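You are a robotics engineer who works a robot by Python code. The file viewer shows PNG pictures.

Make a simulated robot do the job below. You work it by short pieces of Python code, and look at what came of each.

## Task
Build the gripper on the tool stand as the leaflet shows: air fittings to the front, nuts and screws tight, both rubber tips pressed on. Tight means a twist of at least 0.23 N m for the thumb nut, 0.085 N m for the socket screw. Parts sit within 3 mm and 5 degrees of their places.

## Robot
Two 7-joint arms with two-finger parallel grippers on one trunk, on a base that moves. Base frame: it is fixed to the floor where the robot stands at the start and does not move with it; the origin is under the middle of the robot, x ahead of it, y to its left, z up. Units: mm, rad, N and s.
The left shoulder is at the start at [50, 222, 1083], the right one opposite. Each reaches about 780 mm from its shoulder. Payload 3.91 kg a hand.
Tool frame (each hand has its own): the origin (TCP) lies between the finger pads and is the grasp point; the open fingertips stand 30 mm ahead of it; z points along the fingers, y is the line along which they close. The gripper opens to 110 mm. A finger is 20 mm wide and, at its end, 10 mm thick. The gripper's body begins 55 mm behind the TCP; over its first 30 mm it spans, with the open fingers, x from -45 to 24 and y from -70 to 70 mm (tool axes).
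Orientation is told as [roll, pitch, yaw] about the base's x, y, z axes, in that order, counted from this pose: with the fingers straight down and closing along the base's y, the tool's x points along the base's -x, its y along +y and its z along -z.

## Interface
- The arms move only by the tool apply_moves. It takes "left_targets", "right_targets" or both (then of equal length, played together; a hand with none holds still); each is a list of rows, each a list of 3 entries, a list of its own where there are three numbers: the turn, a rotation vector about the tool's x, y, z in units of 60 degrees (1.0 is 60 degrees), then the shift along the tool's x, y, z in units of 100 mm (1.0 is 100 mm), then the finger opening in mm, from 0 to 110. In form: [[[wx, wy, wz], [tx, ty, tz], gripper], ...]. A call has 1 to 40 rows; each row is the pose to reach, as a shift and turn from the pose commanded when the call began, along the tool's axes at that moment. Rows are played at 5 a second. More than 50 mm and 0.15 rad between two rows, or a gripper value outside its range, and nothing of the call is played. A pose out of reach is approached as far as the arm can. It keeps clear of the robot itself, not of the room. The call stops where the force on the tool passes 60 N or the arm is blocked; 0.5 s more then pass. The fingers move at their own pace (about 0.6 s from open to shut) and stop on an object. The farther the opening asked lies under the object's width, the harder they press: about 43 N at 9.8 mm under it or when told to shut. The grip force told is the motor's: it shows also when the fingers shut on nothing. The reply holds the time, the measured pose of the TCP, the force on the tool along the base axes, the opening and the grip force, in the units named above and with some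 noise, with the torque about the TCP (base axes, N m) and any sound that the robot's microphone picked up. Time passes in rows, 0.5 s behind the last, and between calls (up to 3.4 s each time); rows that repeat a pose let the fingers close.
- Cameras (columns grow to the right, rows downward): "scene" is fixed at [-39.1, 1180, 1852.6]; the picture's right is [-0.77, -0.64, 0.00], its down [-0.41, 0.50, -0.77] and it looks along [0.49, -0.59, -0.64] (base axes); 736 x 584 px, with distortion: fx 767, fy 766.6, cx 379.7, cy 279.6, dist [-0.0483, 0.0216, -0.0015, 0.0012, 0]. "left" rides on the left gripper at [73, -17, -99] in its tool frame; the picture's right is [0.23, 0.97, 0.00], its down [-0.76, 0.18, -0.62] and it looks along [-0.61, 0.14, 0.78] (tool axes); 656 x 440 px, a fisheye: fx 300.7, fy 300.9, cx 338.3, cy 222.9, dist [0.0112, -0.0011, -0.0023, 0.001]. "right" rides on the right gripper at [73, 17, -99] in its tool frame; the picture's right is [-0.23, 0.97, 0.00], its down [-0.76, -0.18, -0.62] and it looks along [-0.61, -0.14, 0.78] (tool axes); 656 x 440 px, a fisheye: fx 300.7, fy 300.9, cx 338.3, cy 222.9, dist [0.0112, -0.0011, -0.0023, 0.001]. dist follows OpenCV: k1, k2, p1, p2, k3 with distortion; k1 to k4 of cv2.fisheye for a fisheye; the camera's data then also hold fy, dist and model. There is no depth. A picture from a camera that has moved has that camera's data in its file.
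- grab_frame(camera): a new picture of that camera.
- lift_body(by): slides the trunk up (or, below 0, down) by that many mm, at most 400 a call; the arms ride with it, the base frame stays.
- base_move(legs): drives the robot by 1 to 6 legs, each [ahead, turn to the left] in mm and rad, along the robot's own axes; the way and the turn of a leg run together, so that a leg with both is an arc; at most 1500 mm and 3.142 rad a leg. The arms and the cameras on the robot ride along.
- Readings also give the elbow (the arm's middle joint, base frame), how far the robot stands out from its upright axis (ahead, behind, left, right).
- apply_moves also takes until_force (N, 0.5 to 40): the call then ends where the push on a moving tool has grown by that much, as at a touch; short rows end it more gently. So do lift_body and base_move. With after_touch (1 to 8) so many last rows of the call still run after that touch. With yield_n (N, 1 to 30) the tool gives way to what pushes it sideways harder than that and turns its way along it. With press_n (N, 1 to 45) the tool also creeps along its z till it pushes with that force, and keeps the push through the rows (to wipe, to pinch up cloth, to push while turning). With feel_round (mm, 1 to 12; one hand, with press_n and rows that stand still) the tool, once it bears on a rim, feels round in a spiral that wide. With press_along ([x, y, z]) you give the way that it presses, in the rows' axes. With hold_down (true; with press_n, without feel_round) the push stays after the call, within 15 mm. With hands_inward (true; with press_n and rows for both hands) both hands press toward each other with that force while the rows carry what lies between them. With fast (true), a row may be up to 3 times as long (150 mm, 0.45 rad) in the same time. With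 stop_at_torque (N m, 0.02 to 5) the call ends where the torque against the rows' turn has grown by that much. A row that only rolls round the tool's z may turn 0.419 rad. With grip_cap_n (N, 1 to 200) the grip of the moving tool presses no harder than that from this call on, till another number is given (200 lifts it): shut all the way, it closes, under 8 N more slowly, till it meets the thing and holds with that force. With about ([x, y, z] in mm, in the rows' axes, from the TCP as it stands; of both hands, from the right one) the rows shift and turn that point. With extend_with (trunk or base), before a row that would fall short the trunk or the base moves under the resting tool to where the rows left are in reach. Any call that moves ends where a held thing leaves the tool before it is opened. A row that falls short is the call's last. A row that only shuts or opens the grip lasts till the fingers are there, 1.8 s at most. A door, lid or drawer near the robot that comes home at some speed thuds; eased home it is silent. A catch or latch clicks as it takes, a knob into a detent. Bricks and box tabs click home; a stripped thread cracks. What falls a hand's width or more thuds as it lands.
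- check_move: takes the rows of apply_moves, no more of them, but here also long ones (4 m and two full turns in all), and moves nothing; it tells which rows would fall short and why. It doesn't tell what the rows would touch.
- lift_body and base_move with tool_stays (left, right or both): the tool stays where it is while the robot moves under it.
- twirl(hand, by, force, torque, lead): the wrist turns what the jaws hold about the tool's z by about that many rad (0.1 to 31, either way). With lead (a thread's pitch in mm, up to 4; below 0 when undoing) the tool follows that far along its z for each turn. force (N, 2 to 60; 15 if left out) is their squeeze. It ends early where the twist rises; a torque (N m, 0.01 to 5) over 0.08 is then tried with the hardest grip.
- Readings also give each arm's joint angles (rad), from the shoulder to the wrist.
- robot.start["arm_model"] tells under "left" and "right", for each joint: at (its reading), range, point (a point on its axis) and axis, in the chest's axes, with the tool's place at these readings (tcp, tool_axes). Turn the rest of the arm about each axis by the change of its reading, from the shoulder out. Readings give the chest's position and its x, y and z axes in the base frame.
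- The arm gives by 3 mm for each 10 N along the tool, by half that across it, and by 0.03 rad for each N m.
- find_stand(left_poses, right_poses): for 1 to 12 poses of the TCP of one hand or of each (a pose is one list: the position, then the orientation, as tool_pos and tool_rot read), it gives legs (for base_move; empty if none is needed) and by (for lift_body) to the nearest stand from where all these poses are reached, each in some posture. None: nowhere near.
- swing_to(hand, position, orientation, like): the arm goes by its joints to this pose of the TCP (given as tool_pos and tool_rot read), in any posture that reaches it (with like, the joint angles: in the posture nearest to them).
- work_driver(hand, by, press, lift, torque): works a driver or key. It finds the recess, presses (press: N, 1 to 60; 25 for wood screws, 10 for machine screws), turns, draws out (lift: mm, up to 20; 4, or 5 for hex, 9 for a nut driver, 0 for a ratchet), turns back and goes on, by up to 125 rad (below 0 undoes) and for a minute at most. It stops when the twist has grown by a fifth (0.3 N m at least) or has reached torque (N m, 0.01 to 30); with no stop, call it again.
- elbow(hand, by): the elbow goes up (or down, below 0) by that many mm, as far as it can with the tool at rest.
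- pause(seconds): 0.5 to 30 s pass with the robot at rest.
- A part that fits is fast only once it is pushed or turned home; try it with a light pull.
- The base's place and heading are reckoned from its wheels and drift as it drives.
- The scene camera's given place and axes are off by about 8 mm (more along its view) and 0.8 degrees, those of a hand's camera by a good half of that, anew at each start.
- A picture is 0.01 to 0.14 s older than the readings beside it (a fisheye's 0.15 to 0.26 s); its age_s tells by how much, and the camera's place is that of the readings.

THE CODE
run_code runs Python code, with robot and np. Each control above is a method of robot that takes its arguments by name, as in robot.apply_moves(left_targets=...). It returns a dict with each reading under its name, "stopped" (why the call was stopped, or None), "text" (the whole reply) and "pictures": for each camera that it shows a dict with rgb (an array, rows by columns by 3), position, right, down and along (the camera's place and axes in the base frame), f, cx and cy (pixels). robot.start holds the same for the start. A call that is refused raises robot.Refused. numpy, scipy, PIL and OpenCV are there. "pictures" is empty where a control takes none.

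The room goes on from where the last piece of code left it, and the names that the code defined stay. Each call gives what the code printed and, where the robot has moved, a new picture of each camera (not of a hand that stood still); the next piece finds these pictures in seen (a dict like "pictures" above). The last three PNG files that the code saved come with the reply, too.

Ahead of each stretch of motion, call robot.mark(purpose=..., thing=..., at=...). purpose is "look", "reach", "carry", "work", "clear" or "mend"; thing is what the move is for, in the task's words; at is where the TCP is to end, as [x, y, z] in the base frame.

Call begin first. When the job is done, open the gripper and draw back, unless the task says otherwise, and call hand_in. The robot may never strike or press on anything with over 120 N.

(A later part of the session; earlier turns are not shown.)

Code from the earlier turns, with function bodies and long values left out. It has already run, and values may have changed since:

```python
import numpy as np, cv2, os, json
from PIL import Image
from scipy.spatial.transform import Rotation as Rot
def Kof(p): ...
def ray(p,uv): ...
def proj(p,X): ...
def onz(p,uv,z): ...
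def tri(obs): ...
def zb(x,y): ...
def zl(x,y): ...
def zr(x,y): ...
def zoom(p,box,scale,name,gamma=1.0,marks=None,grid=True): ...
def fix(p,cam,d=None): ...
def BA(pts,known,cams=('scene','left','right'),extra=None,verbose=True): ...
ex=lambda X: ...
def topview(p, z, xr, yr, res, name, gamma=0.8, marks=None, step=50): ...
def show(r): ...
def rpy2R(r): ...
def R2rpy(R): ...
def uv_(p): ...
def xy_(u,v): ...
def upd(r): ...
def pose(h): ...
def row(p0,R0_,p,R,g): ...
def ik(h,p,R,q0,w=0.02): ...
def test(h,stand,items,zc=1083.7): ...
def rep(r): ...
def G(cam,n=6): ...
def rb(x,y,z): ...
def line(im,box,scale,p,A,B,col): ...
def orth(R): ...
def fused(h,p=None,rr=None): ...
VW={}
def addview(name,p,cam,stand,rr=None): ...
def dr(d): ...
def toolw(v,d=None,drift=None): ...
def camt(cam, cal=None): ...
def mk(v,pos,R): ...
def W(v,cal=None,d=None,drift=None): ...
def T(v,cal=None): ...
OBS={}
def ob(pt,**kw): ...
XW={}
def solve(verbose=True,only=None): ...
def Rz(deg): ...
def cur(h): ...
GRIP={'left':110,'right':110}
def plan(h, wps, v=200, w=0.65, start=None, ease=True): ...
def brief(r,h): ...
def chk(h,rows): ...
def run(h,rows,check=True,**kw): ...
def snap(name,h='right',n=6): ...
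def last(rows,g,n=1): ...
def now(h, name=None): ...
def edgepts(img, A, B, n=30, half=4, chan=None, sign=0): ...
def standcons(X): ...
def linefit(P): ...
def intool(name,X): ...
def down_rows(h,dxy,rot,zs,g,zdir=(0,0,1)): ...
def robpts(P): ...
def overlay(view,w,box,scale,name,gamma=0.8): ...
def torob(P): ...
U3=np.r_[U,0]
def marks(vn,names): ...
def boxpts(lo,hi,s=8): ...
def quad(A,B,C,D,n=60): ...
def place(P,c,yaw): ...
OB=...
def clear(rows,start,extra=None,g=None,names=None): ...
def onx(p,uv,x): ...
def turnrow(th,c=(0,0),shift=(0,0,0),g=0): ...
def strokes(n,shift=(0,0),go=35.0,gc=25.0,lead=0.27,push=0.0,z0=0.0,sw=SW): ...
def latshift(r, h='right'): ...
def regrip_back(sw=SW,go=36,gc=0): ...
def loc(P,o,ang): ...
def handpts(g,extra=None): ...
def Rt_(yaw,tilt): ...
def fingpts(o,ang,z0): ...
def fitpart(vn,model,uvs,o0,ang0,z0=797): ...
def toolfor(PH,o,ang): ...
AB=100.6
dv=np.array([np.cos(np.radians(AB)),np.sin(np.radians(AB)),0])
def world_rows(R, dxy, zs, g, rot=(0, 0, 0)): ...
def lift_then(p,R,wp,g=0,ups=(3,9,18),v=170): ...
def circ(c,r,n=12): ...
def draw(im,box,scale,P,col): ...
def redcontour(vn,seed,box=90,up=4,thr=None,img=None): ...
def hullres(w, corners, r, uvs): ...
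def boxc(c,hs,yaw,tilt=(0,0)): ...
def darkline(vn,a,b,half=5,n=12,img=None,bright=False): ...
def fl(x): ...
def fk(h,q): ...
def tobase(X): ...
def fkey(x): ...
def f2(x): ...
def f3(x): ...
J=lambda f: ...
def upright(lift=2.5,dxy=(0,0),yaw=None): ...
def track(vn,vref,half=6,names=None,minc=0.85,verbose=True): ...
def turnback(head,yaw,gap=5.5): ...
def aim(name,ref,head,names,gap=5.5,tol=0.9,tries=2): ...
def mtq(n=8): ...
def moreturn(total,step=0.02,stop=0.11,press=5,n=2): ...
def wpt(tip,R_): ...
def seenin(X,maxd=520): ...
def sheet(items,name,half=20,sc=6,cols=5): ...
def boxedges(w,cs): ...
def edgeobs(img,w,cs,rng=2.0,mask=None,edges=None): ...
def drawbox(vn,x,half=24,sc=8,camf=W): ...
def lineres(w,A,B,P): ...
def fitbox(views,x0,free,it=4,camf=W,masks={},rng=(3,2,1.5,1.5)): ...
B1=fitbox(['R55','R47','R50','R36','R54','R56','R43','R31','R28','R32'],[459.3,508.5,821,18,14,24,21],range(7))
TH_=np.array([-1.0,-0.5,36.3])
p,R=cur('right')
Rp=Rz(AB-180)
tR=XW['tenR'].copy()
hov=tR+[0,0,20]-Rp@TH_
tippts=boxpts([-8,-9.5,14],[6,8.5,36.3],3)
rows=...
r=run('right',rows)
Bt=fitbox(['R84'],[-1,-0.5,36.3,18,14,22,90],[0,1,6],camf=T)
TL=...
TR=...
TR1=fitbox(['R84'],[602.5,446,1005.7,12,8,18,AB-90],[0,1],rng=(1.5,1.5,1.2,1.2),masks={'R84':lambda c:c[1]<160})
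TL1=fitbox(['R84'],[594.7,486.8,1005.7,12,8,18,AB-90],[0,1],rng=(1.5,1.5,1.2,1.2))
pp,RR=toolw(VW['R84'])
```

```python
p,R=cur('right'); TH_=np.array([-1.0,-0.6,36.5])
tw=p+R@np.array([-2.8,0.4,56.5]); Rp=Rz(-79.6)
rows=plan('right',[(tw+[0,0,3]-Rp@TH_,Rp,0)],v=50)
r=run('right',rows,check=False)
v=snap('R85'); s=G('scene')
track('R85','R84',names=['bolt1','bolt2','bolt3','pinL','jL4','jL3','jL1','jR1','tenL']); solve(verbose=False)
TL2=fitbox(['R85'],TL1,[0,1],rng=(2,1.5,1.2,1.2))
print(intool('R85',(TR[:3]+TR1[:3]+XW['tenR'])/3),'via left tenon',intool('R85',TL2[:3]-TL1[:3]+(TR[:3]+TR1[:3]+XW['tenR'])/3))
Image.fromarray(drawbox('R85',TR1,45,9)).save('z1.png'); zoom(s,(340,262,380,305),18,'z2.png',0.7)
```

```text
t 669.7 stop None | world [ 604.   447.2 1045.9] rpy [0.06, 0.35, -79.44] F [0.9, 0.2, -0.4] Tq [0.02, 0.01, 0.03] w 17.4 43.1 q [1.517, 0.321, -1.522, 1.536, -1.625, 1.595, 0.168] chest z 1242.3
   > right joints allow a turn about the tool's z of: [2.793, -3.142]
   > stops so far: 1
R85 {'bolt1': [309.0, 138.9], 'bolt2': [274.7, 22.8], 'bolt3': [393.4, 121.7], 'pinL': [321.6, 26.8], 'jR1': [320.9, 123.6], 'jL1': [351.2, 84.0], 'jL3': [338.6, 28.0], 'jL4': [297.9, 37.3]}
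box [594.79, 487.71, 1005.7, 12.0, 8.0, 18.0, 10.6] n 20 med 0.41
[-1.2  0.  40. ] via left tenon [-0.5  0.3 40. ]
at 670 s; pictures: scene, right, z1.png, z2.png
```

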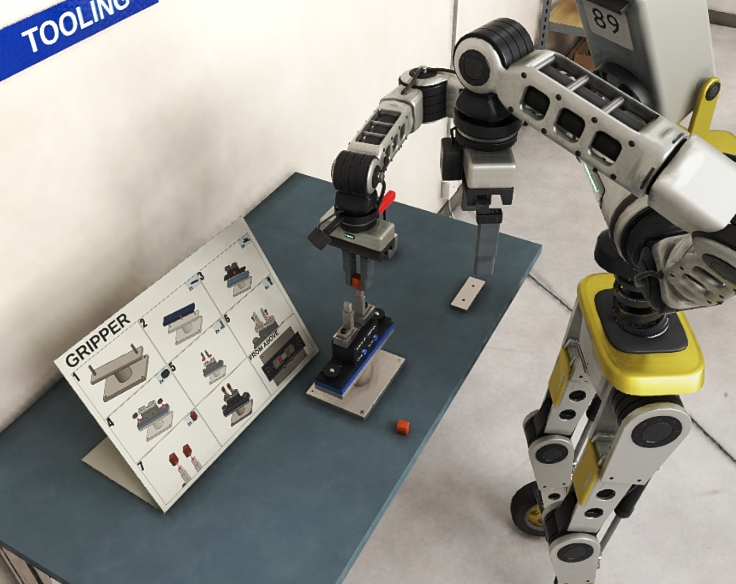

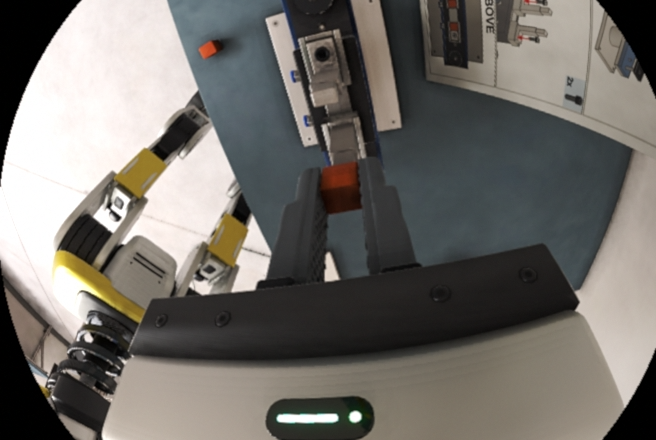

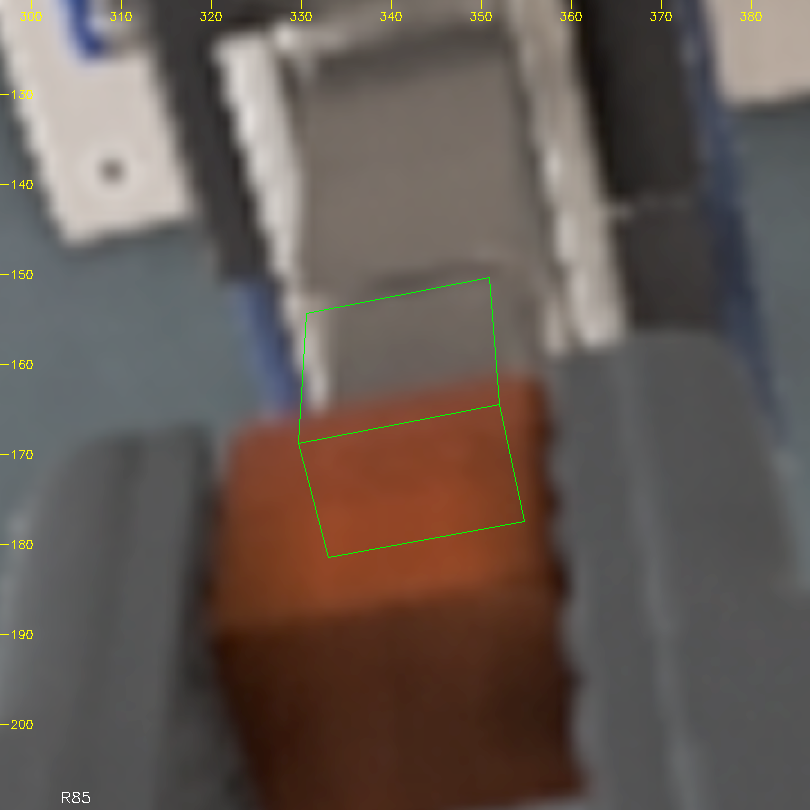

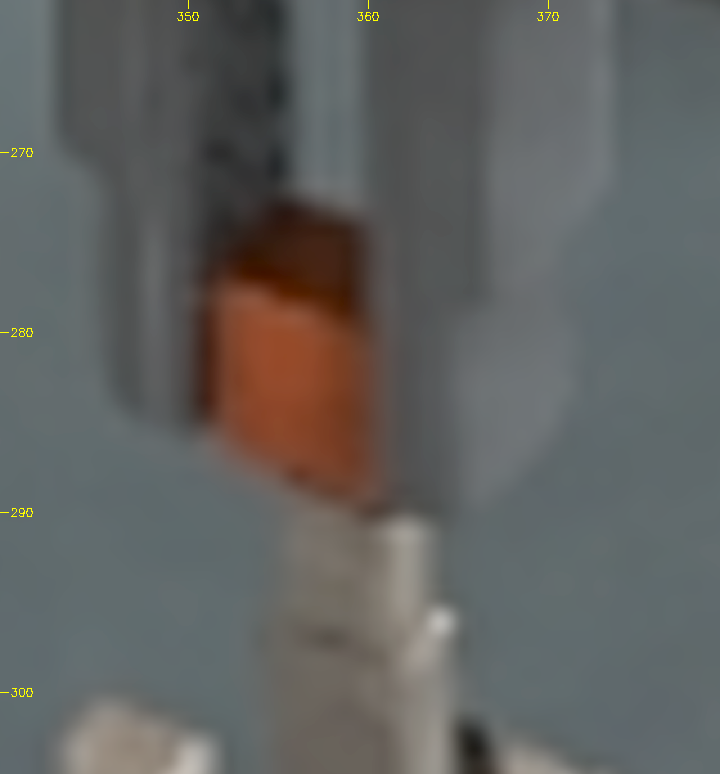

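```python
def drawcs(img,w,css,box,sc,name=None):
    im=zoom(img,box,sc,None,0.7)
    f=lambda u:(int(round((u[0]-box[0]+0.5)*sc-0.5)),int(round((u[1]-box[1]+0.5)*sc-0.5)))
    for cs in css:
        uv=proj(w,cs)
        for i,j in boxedges(w,cs): cv2.line(im,f(uv[i]),f(uv[j]),(0,255,0),1)
    if name: Image.fromarray(im).save(name)
    return im
pp,RR=toolw(VW['R85'])
cs_t=boxc([-1,-0.6,25.5],[9,7,11],90)@RR.T+pp
cs_n=boxc([602.6,446,1005.7-9],[6,4,9],AB-90); cs_l=boxc([594.7,487.1,1005.7-9],[6,4,9],AB-90)
drawcs(s['rgb'],W('S0'),[cs_t,cs_n,cs_l],(338,262,378,317),16,'z1.png')
```

```text
at 670 s; pictures: z1.png
```

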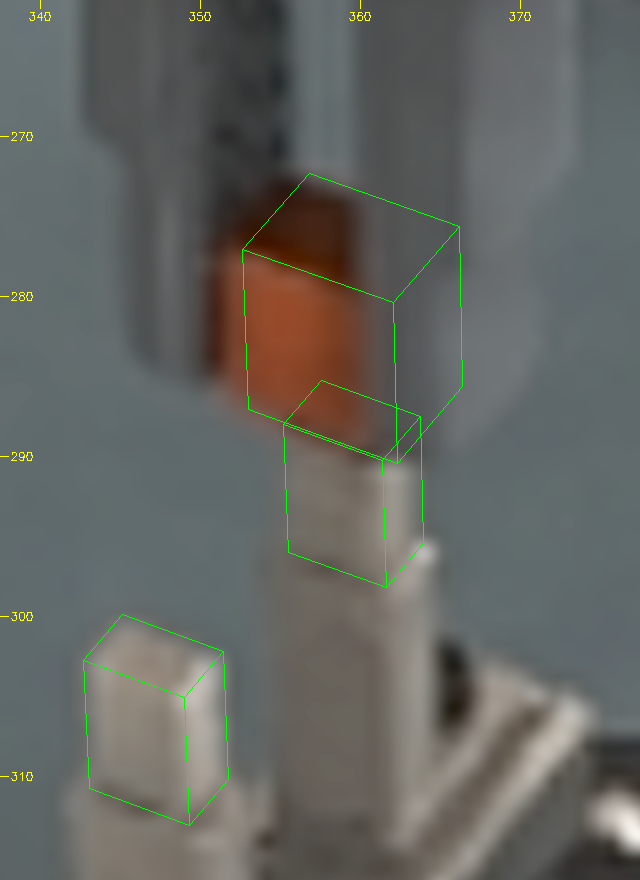

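```python
zs=[1.5,2.5,3.3,4.1,5,6,7,8.5,10,12,14,16,18,19.5,21,22]
r=run('right',down_rows('right',(0.0,0.5),(0,0,0),zs,0),check=False,until_force=4)
v=snap('R86'); s=G('scene')
zoom(v['rgb'],(300,120,385,225),8,'z1.png',0.7); zoom(s,(338,262,378,317),16,'z2.png',0.7)
```

```text
t 672.0 stop stopped in row 9 (right hand): the force on the tool changed by as much as was asked; the commanded pose now lies on the row's line, as far along as the tool got | world [ 604.2  446.2 1040.8] rpy [0.04, 0.31, -79.43] F [-0.8, -0.4, 0.5] Tq [-0.01, 0.0, -0.02] w 17.4 43.0 q [1.508, 0.325, -1.527, 1.536, -1.632, 1.588, 0.164] chest z 1242.2
   > right joints allow a turn about the tool's z of: [2.793, -3.142]
   > stops so far: 1
   > stopped in row 9 (right hand): the force on the tool changed by as much as was asked; the commanded pose now lies on the row's line, as far along as the tool got
at 672 s; pictures: scene, right, z1.png, z2.png
```

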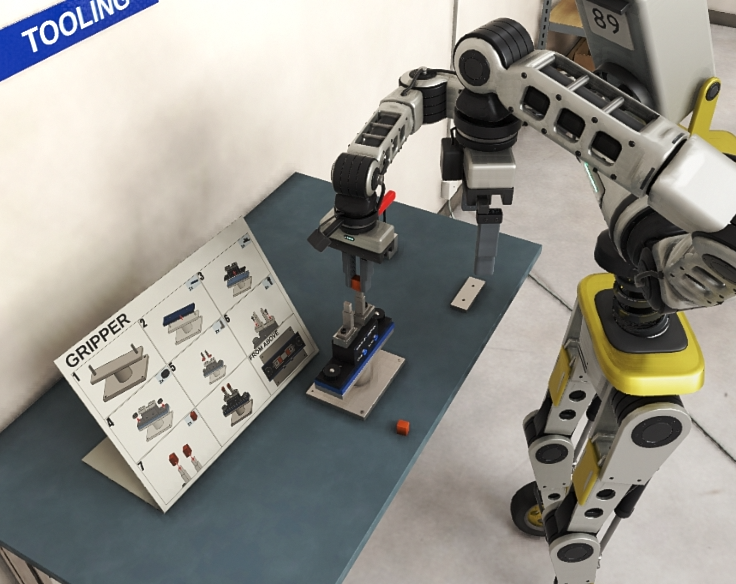

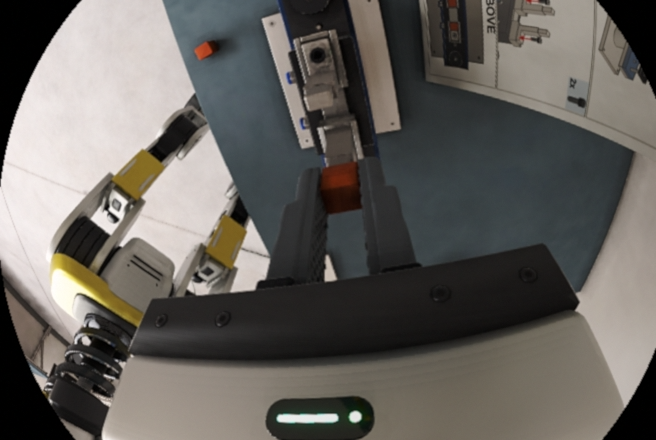

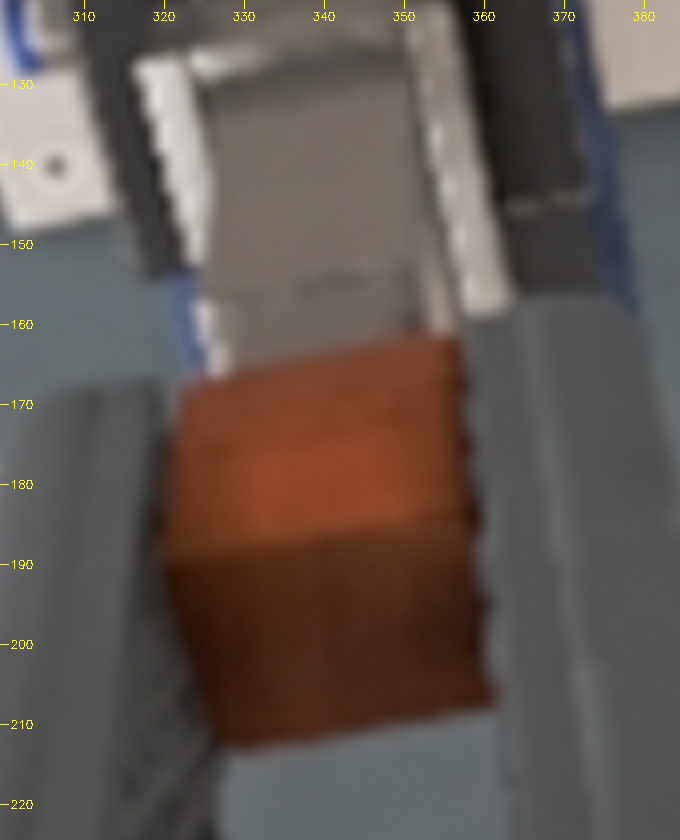

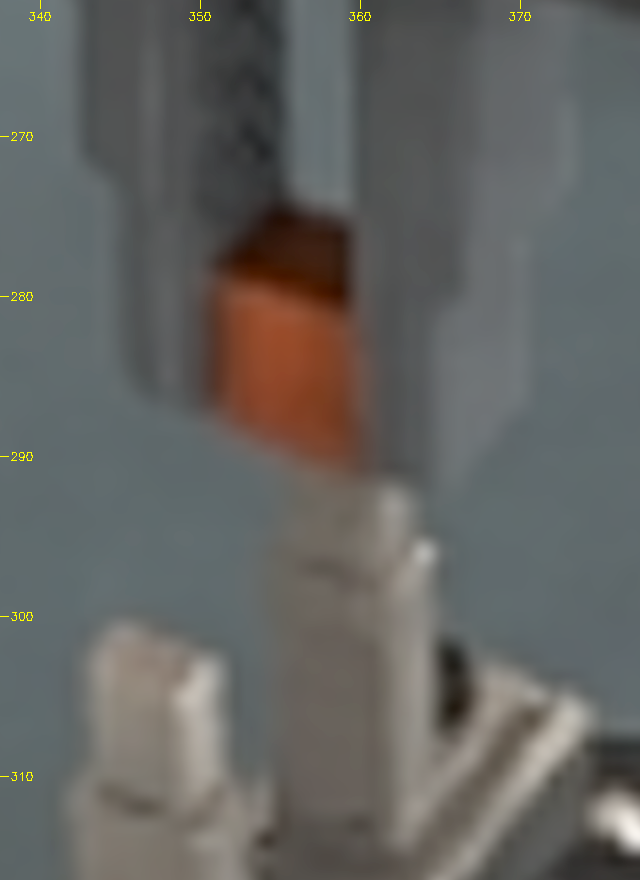

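```python
robot.mark(purpose='work',thing='first rubber tip',at=tobase(cur('right')[0]-[0,0,16]))
r=run('right',[[[0,0,0],[0,0,0],0]]*3,check=False,press_n=20,feel_round=3)
v=snap('R87'); s=G('scene')
zoom(v['rgb'],(300,120,385,225),8,'z1.png',0.7); zoom(s,(338,262,378,317),16,'z2.png',0.7)
```

```text
t 675.9 stop stopped in row 3 (right hand): it sank and bears again, or is held from two sides; the commanded pose is now the measured one | world [ 603.3  446.  1022.7] rpy [-0.15, -0.13, -79.45] F [0.3, -0.7, 2.0] Tq [-0.04, 0.04, -0.01] w 17.4 42.5 q [1.478, 0.321, -1.546, 1.531, -1.656, 1.564, 0.162] chest z 1242.0
   > left_mean force: [-0.09, 0.04, -0.02]
   > right_mean force: [-0.03, -1.88, 6.56]
   > right joints allow a turn about the tool's z of: [2.793, -3.142]
   > the right tool went since the first touch: [0.0, 0.0, -11.3]
   > heard: snap
   > stops so far: 1
   > stopped in row 3 (right hand): it sank and bears again, or is held from two sides; the commanded pose is now the measured one
at 676 s; pictures: scene, right, z1.png, z2.png
```

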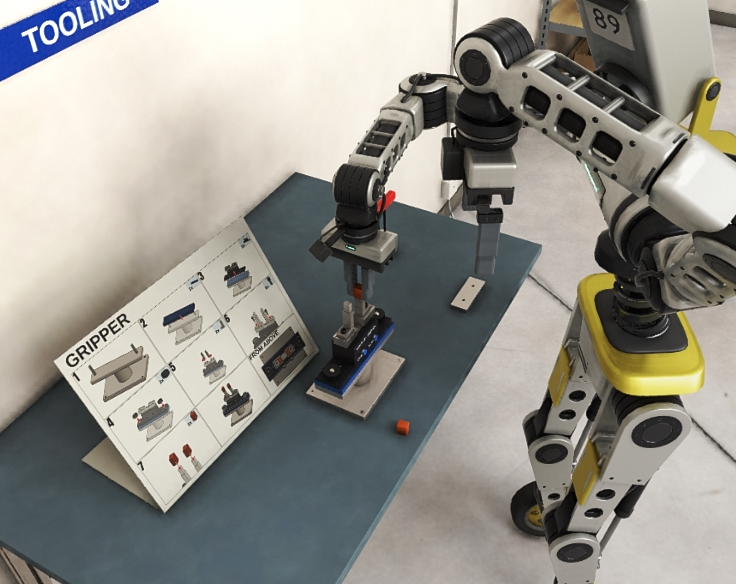

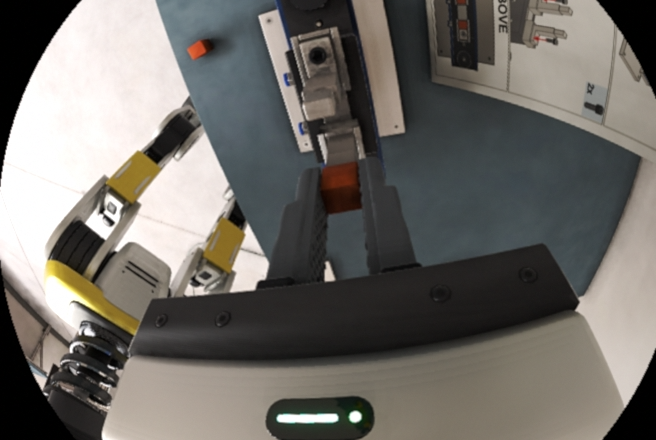

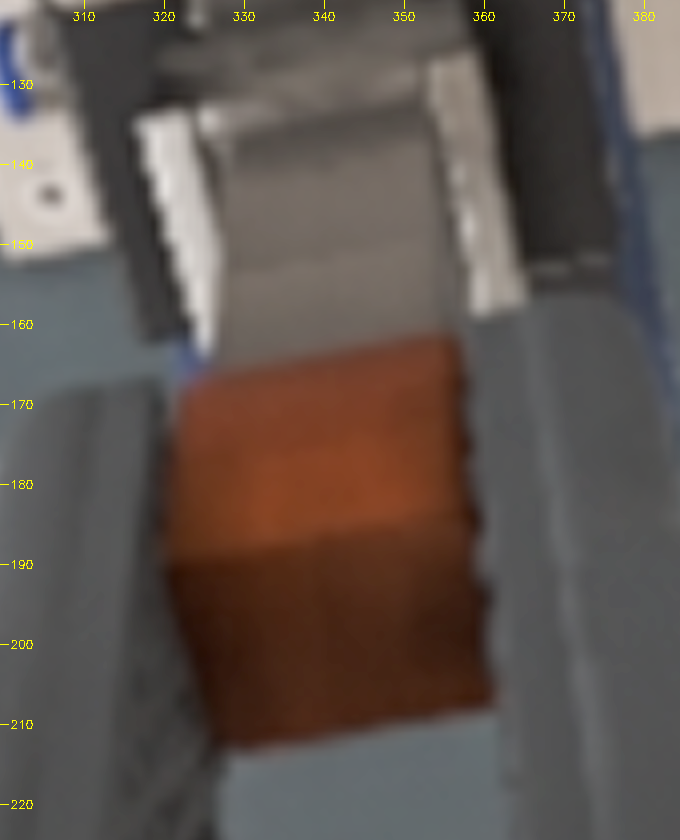

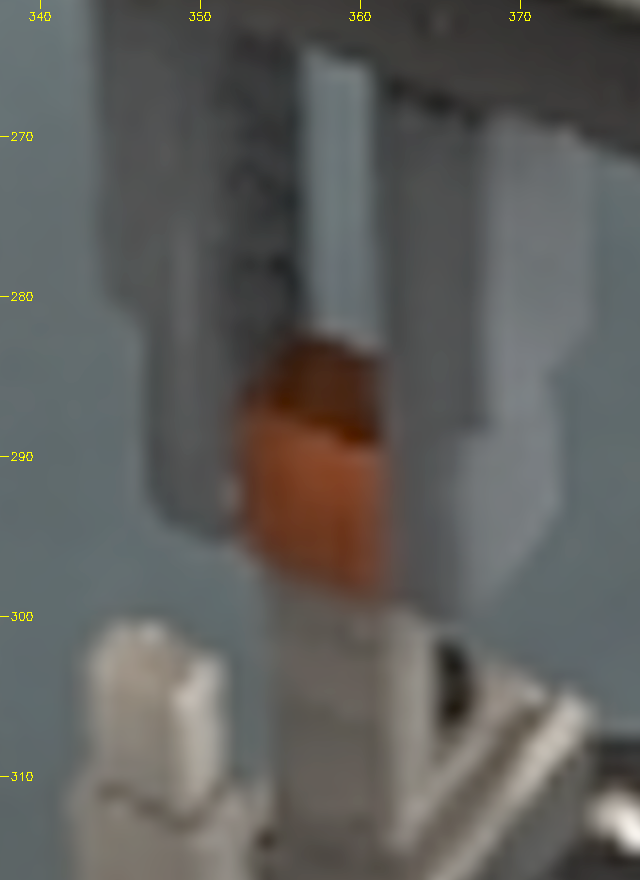

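```python
z0=cur('right')[0][2]
r=run('right',down_rows('right',(0,0),(0,0,0),[-0.9,-1.7,-1.7,-1.7],0),check=False)
print(cur('right')[0][2]-z0)
```

```text
t 676.7 stop None | world [ 603.3  446.  1022.7] rpy [-0.25, -0.26, -79.47] F [-2.2, -1.2, -7.9] Tq [-0.03, 0.05, -0.03] w 17.4 43.1 q [1.478, 0.321, -1.546, 1.532, -1.655, 1.566, 0.164] chest z 1242.2
   > left_mean force: [0.26, -0.3, 0.1]
   > right_mean force: [-1.99, -1.75, -6.81]
   > right joints allow a turn about the tool's z of: [2.793, -3.142]
   > stops so far: 1
0.007232890691170724
at 677 s; pictures: scene
```

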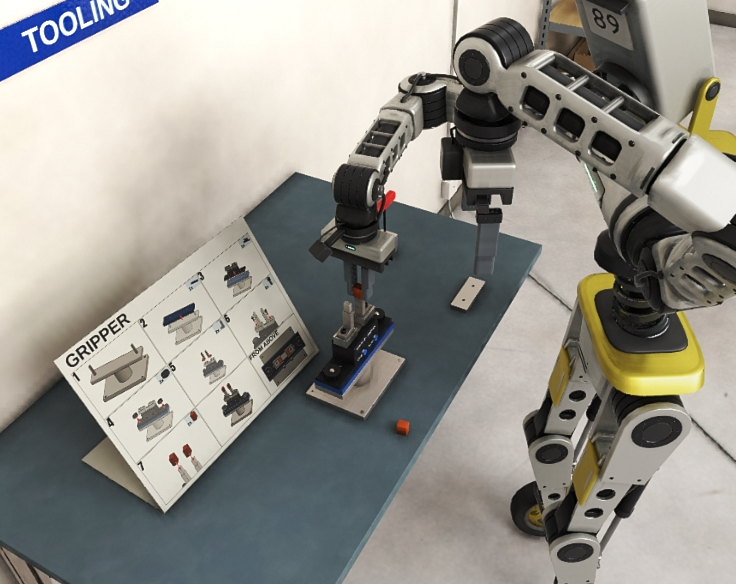

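```python
p,R=cur('right')
OB['tipR']=boxpts([-9,-7,0],[9,7,22],2)@Rot.from_euler('z',AB-90,degrees=True).as_matrix().T+[602.6,446,987]
pA=p+[0,0,36]
GRIP['right']=32
rowsA=[[[0,0,0],[0,0,0.011],24],[[0,0,0],[0,0,0.011],32]]+plan('right',[(pA,R,36)],v=100)
R1_=Rz(B1[6]-90); hov1=np.array([B1[0],B1[1],866.])
wpsB=[(np.array([560,452,1062.]),Rz(-77),38),(np.array([480,492,990.]),Rz(-70),40),(hov1+[0,-1,35],R1_,40),(hov1,R1_,40)]
GRIP['right']=36
rowsB=plan('right',wpsB,v=190,start=(pA,R))
GRIP['right']=0
clear(rowsB,(pA,R),names=['stand','body','nuts','fL','fR','tipR','leaflet'])
c=chk('right',[row(p,R,pA,R,36)]+[row(p,R,a,b,g) for a,b,g in wpsB]); print(c)
```

```text
clearance 9 {'stand': (52, 8), 'body': (26, 8), 'nuts': (46, 8), 'fL': (30, 1), 'fR': (24, 0), 'tipR': (21, 0), 'leaflet': (185, 0)}
every row is in reach
at 677 s; pictures: scene
```

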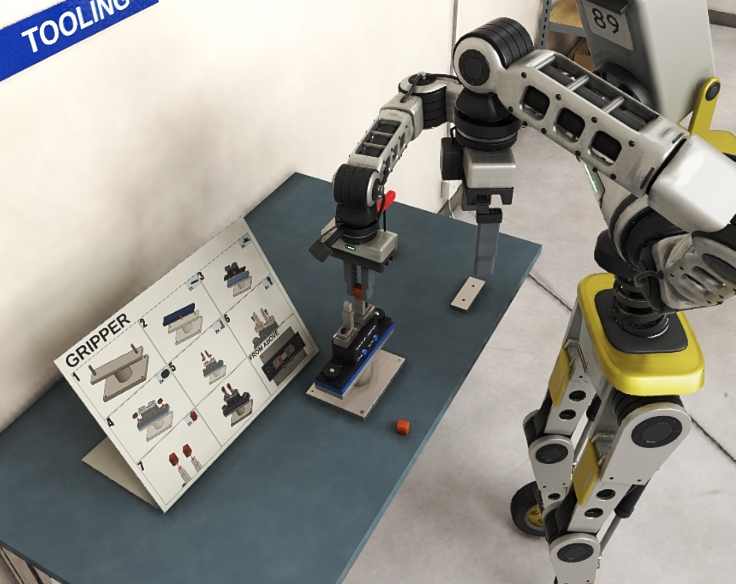

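```python
clear([row(pA,R,[B1[0],B1[1],833],R1_,30)],(pA,R),names=['stand','body','nuts','fL','fR'])
robot.mark(purpose='clear',thing='first rubber tip',at=tobase(pA))
r=run('right',rowsA,check=False)
v=snap('R88')
robot.mark(purpose='reach',thing='second rubber tip',at=tobase([B1[0],B1[1],833]))
r=run('right',plan('right',wpsB,v=190))
if r:
    v=snap('R89')
    B1n=fitbox(['R89'],[B1[0],B1[1],819.4,18,14,22,B1[6]],[0,1,6],rng=(4,2,1.5,1.5))
    print(intool('R89',B1n[:3]))
    Image.fromarray(drawbox('R89',B1n,40,10)).save('z1.png')
    zoom(VW['R88']['rgb'],(280,30,410,230),5,'z2.png',0.7)
```

```text
clearance 1 {'stand': (27, 0), 'body': (24, 0), 'nuts': (41, 0), 'fL': (44, 0), 'fR': (72, 0)}
t 678.0 stop None | world [ 604.3  444.5 1062.1] rpy [-0.14, -0.25, -79.53] F [-0.6, 0.0, -0.4] Tq [-0.01, 0.02, -0.02] w 35.7 0.1 q [1.543, 0.323, -1.503, 1.536, -1.597, 1.632, 0.168] chest z 1242.3
   > right joints allow a turn about the tool's z of: [2.793, -3.142]
   > stops so far: 1
t 680.1 stop None | world [456.7 511.4 866.2] rpy [0.33, 0.01, -65.78] F [-0.4, 0.1, 0.5] Tq [-0.01, 0.02, 0.0] w 39.5 0.1 q [1.213, -0.15, -1.775, 1.173, -1.855, 1.306, 0.115] chest z 1242.3
   > right joints allow a turn about the tool's z of: [2.967, -3.142]
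   > stops so far: 1
box [457.21, 509.77, 819.4, 18.0, 14.0, 22.0, 18.7] n 36 med 0.27
[-2.5 -0.6 46.2]
at 680 s; pictures: scene, right, z1.png, z2.png
```

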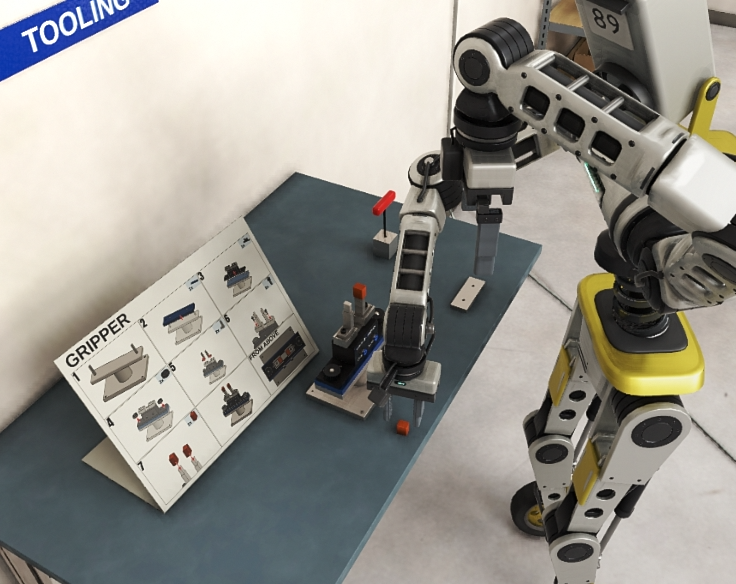

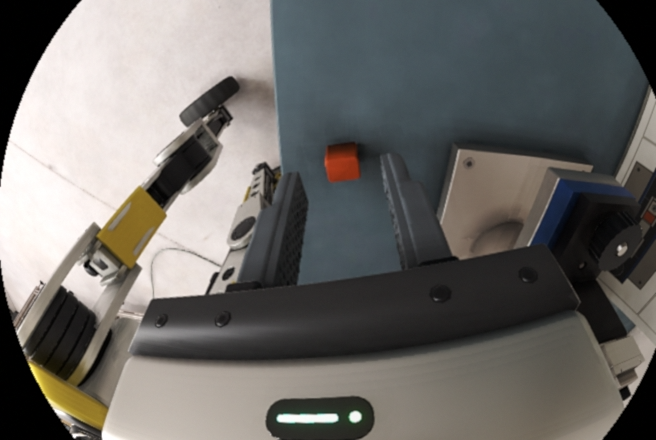

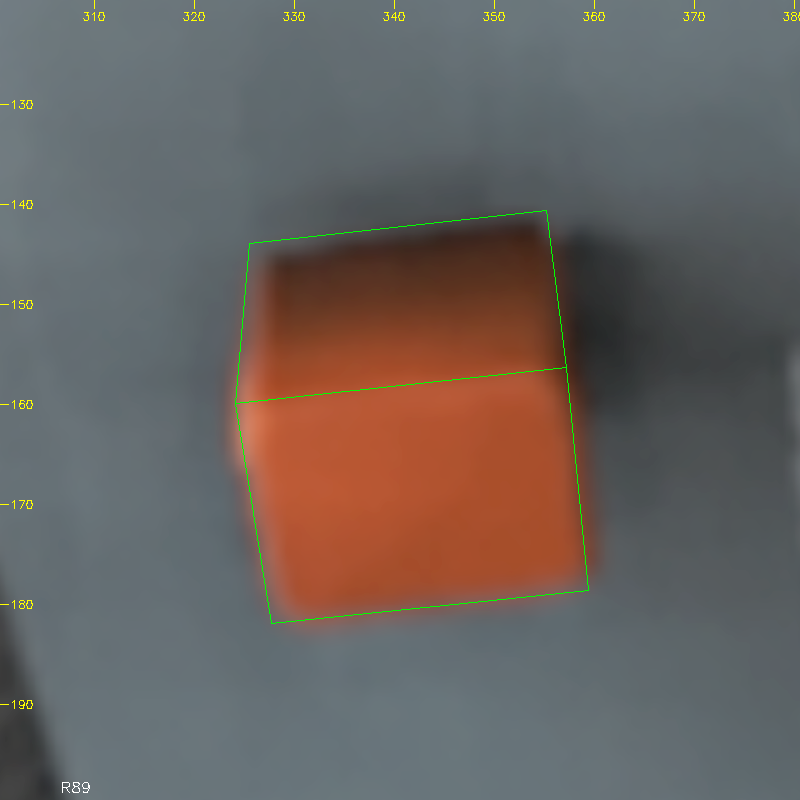

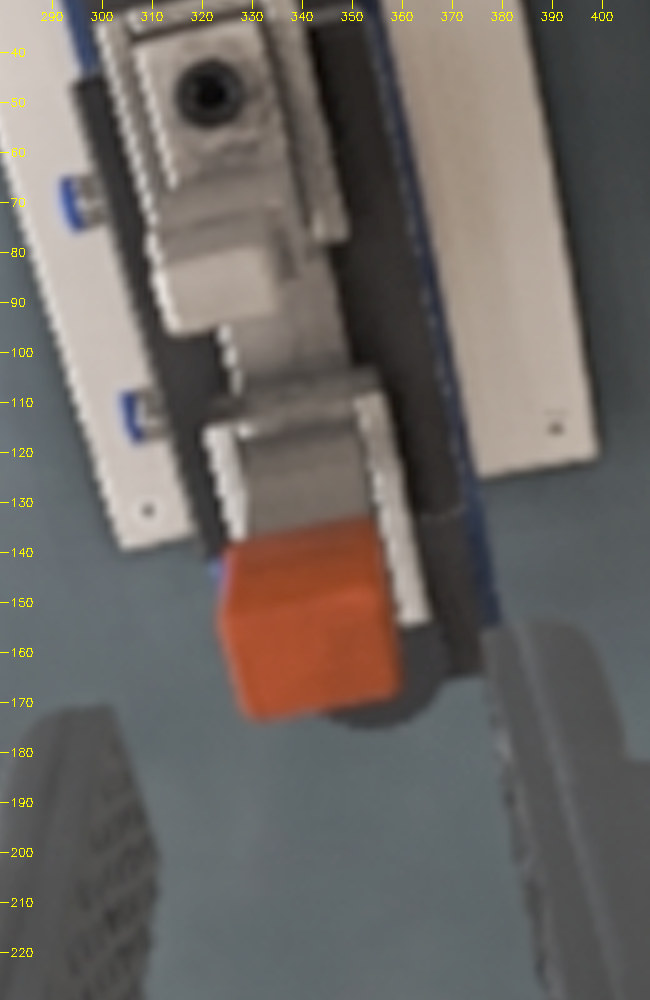

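```python
Rg=Rz(-69.0)
pg=np.array([B1n[0],B1n[1],833.3])+Rg@[0.5,0.4,0]
rows=plan('right',[(pg,Rg,28)],v=70)
rows+=last(rows,28)+last(rows,0,2)
r=run('right',rows)
v=snap('R90')
pp,RR=toolw(VW['R90']); zb=pp[2]-797.4
Bt=fitbox(['R90'],[-0.5,-0.5,zb,18,14,22,92],[0,1,6],camf=T,rng=(4,2,1.5,1.5))
Image.fromarray(drawbox('R90',Bt,45,9,T)).save('z1.png')
```

```text
t 682.0 stop None | world [458.4 510.2 833.4] rpy [-0.25, -0.07, -69.34] F [0.0, 0.5, -0.3] Tq [0.0, -0.05, 0.01] w 17.5 43.0 q [1.148, -0.173, -1.801, 1.079, -1.878, 1.253, 0.127] chest z 1242.3
   > left_mean force: [0.11, 0.08, -0.38]
   > right_mean force: [-0.17, 0.13, 0.12]
   > right joints allow a turn about the tool's z of: [2.967, -3.142]
   > stops so far: 1
box [-3.21, -1.12, 35.65, 18.0, 14.0, 22.0, 95.13] n 30 med 0.43
at 682 s; pictures: scene, right, z1.png
```

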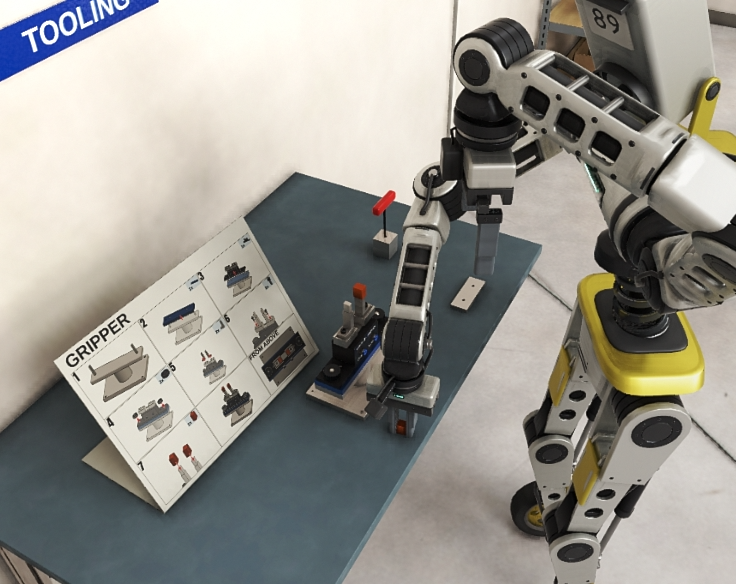

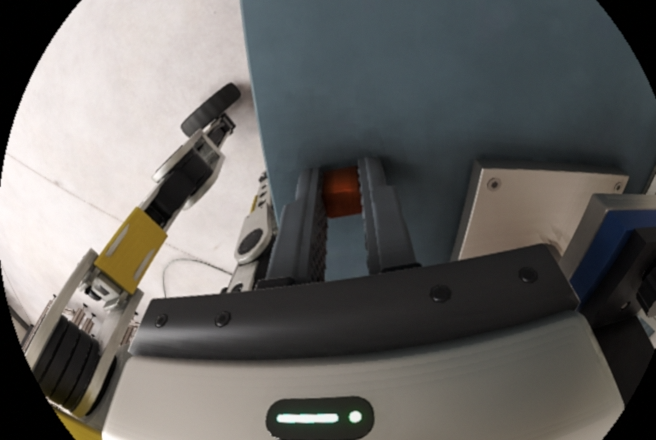

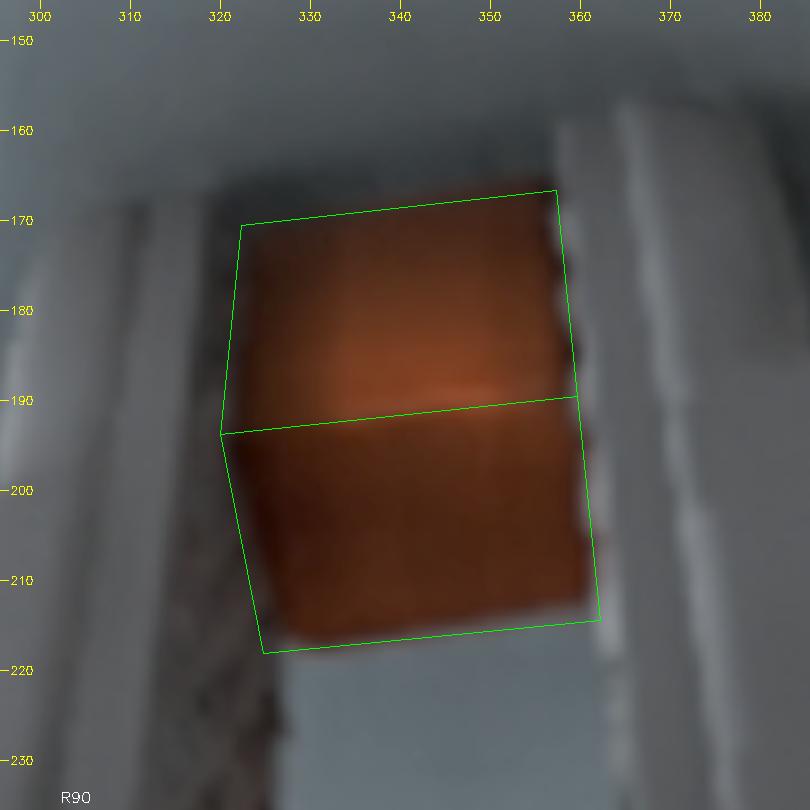

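```python
TH_=np.array([-3.0,-0.7,36.0])
p,R=cur('right'); Rp=Rz(-79.5)
tL=np.array([594.7,487.2,1005.7]); hov=tL+[0,0,12]-Rp@TH_
tippts=boxpts([-10,-9.5,14],[4,8.5,36],3)
robot.mark(purpose='carry',thing='second rubber tip',at=tobase(hov-[0,0,30]))
rows=lift_then(p,R,[(np.array([460,509,930.]),Rz(-71),0),(np.array([490,503,1025.]),Rz(-75),0),(hov-U3*40+[0,0,14],Rp,0),(hov,Rp,0)],g=0,v=190)
clear(rows,(p,R),extra=tippts,g=18,names=['stand','leaflet','body','nuts','fL','fR','tipR'])
r=run('right',rows)
if r:
    v=snap('R91'); s=G('scene')
    m=marks('R91',['tenL','jL4','jL3','jL1','bolt1','bolt2','bolt3','bolt4','studLtop','pinL'])
    zoom(v['rgb'],(270,40,420,230),5,'z1.png',0.7,m)
    Bt=fitbox(['R91'],[-3,-0.7,36,18,14,22,93],[0,1,6],camf=T)
    Image.fromarray(drawbox('R91',Bt,50,9,T)).save('z2.png')
```

```text
clearance 12 {'stand': (30, 0), 'leaflet': (177, 11), 'body': (23, 0), 'nuts': (42, 0), 'fL': (12, 11), 'fR': (33, 11), 'tipR': (29, 11)}
t 684.8 stop None | world [ 595.2  489.7 1053.6] rpy [-0.05, 0.33, -79.05] F [-0.4, 0.5, -0.3] Tq [0.02, 0.01, 0.02] w 17.5 42.8 q [1.534, 0.171, -1.513, 1.332, -1.618, 1.607, 0.108] chest z 1242.3
   > right joints allow a turn about the tool's z of: [2.793, -2.967]
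   > stops so far: 1
R91 {'tenL': [341.6, 169.0], 'jL4': [314.0, 96.9], 'jL3': [351.7, 89.2], 'jL1': [361.3, 139.5], 'bolt1': [317.3, 167.1], 'bolt2': [286.1, 58.7], 'bolt3': [395.8, 152.5], 'bolt4': [377.4, 38.9], 'studLtop': [325.4, 46.6], 'pinL': [332.8, 73.5]}
box [-3.16, -0.88, 36.0, 18.0, 14.0, 22.0, 93.91] n 39 med 0.28
at 685 s; pictures: scene, right, z1.png, z2.png
```

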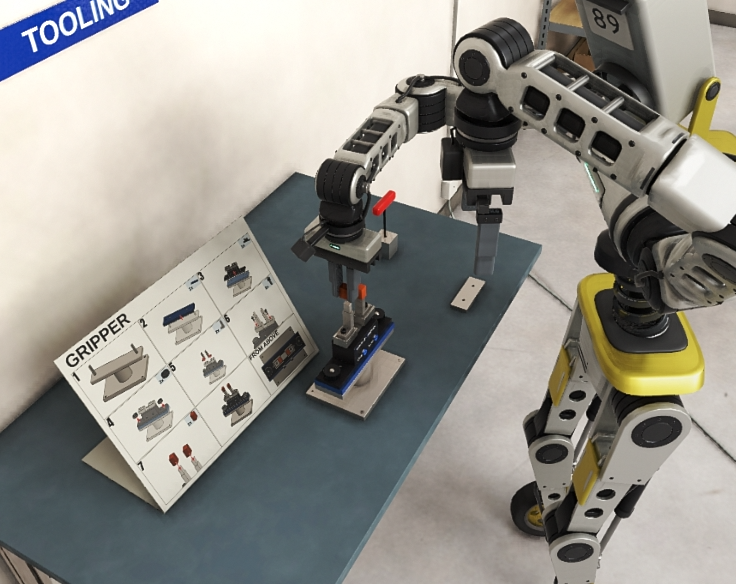

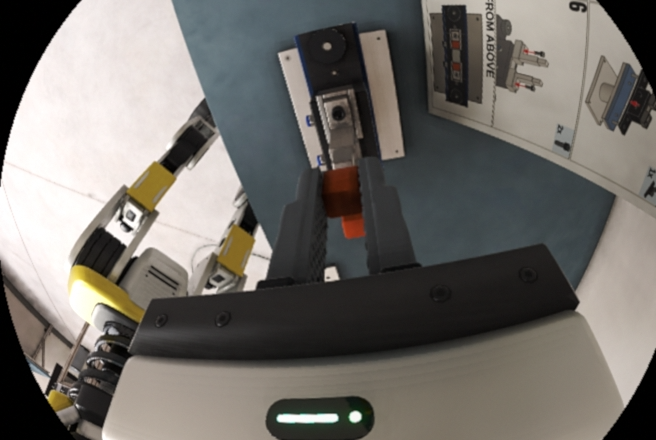

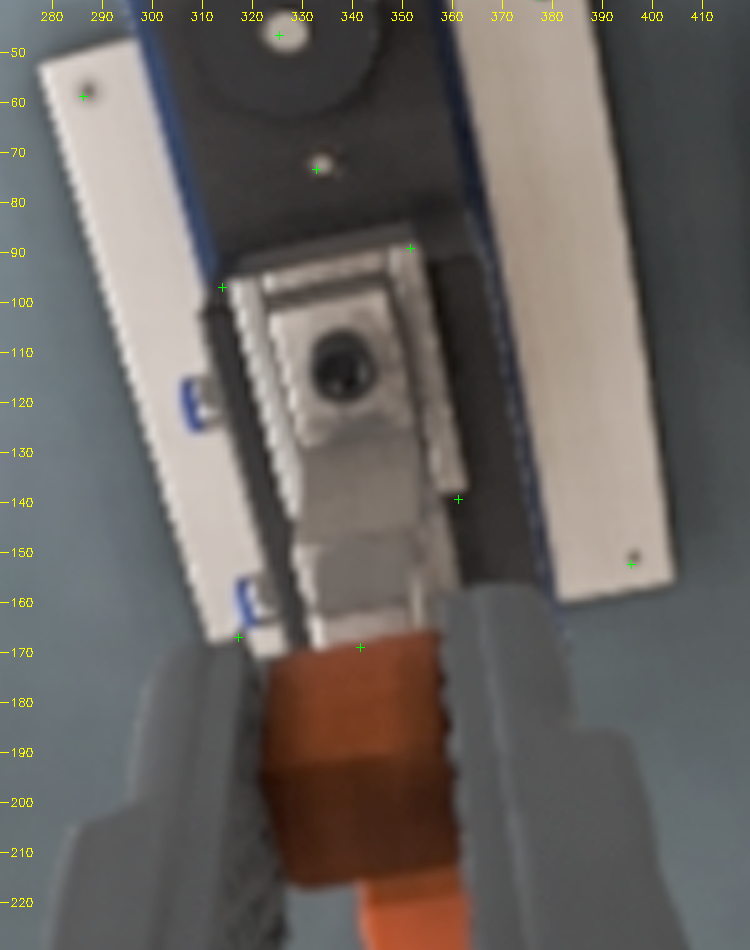

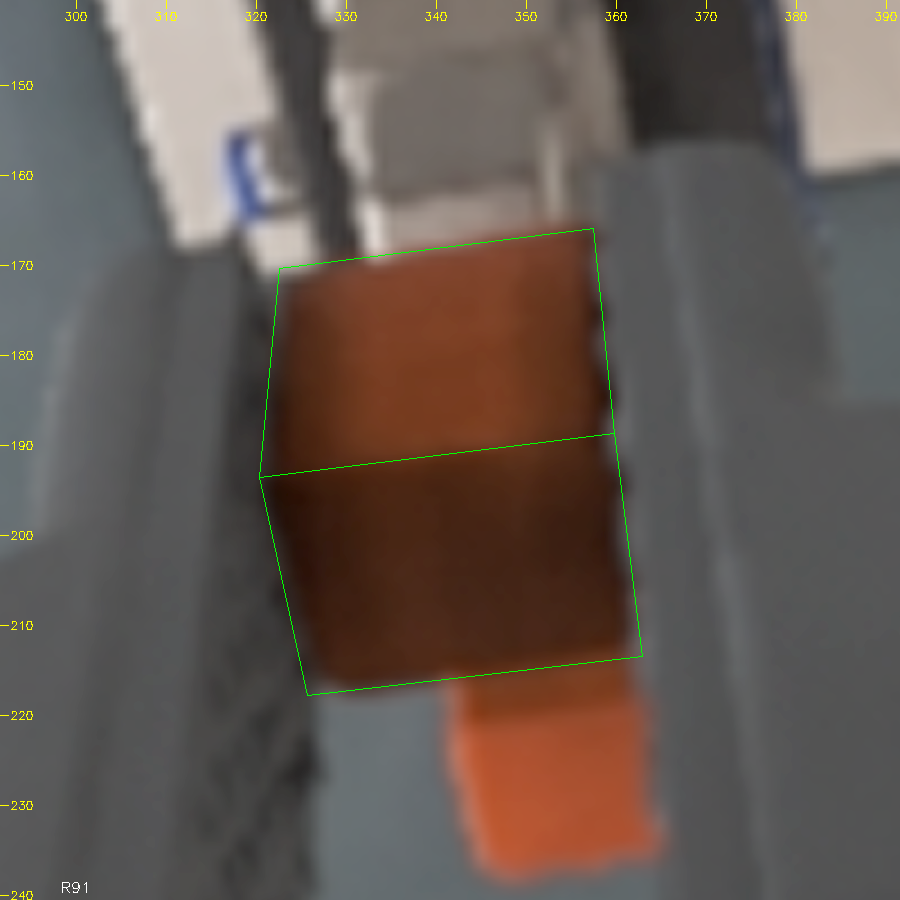

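```python
ob('bolt2',R91=(287.2,57.8));ob('bolt3',R91=(396.4,151.1));ob('studLtop',R91=(326.6,46.2));ob('pinL',R91=(333.8,72.5));ob('jL4',R91=(315.0,95.5));ob('jL3',R91=(353.0,87.9));ob('jL1',R91=(363.0,137.6))
track('R87','R85',names=['bolt1','bolt2','bolt3','pinL','jL4','jL3','jL1','jR1'],minc=0.8)
solve(verbose=False)
print('seated check',intool('R87',[602.6,446,987.7]))
TL3=fitbox(['R91'],[594.7,487.2,1005.7,12,8,18,AB-90],[0,1],rng=(1.5,1.5,1.2,1.2),masks={'R91':lambda c:c[1]<164.5})
print(intool('R91',tL),intool('R91',TL3[:3]),Bt[:2])
Image.fromarray(drawbox('R91',TL3,30,12)).save('z1.png')
```

```text
R87 {'bolt2': [268.3, 20.0], 'bolt3': [396.4, 126.6], 'pinL': [318.3, 24.3], 'jR1': [317.0, 133.8], 'jL1': [350.8, 89.5], 'jL3': [336.3, 25.8], 'jL4': [291.0, 36.1]}
seated check [ 0.4 -0.6 34.5]
box [594.54, 486.44, 1005.7, 12.0, 8.0, 18.0, 10.6] n 7 med 0.07
[-2.5 -0.1 48. ] [-3.2 -0.4 48. ] [-3.2 -0.9]
at 685 s; pictures: z1.png
```

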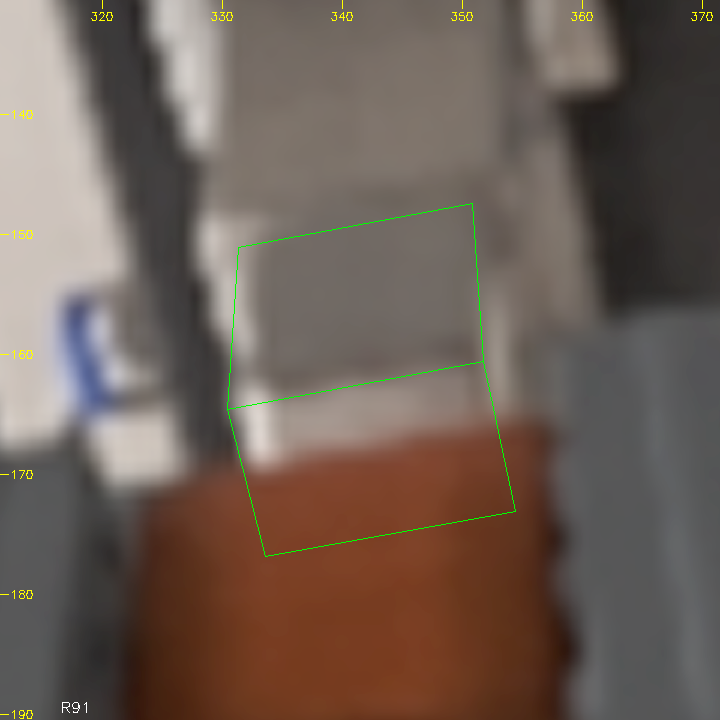

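```python
zs=[4,8,10.5,12,13,14,15,16,17,18,19,20]
r=run('right',down_rows('right',(-0.7,0.4),(0,0,0),zs,0),check=False,until_force=4)
v=snap('R92')
zoom(v['rgb'],(300,120,385,225),8,'z1.png',0.7)
z=cur('right')[0][2]
if z<1044:
    robot.mark(purpose='work',thing='second rubber tip',at=tobase(cur('right')[0]-[0,0,z-1022.3]))
    r=run('right',[[[0,0,0],[0,0,0],0]]*3,check=False,press_n=20,feel_round=3)
    v=snap('R93'); s=G('scene')
    zoom(v['rgb'],(300,120,385,255),7,'z2.png',0.7); zoom(s,(325,275,378,330),15,'z3.png',0.7)
```

```text
t 687.3 stop stopped in row 10 (right hand): the force on the tool changed by as much as was asked; the commanded pose now lies on the row's line, as far along as the tool got | world [ 596.   488.9 1039.1] rpy [0.04, 0.34, -79.09] F [-0.9, -0.2, 0.2] Tq [-0.01, 0.04, 0.04] w 17.5 43.4 q [1.51, 0.171, -1.529, 1.333, -1.637, 1.583, 0.108] chest z 1242.3
   > right joints allow a turn about the tool's z of: [2.793, -2.967]
   > stops so far: 1
   > stopped in row 10 (right hand): the force on the tool changed by as much as was asked; the commanded pose now lies on the row's line, as far along as the tool got
t 690.7 stop stopped in row 3 (right hand): it sank and bears again, or is held from two sides; the commanded pose is now the measured one | world [ 594.5  487.7 1021.9] rpy [-0.11, 0.02, -79.58] F [-0.4, -2.0, 2.7] Tq [-0.07, 0.06, 0.01] w 17.5 42.7 q [1.484, 0.168, -1.548, 1.326, -1.655, 1.559, 0.115] chest z 1242.0
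   > left_mean force: [0.15, -0.04, -0.14]
   > right_mean force: [-0.64, -1.38, 7.72]
   > right joints allow a turn about the tool's z of: [2.967, -2.967]
   > the right tool went since the first touch: [-0.7, -0.7, -16.2]
   > heard: snap
   > stops so far: 1
   > stopped in row 3 (right hand): it sank and bears again, or is held from two sides; the commanded pose is now the measured one
at 691 s; pictures: scene, right, z1.png, z2.png, z3.png
```

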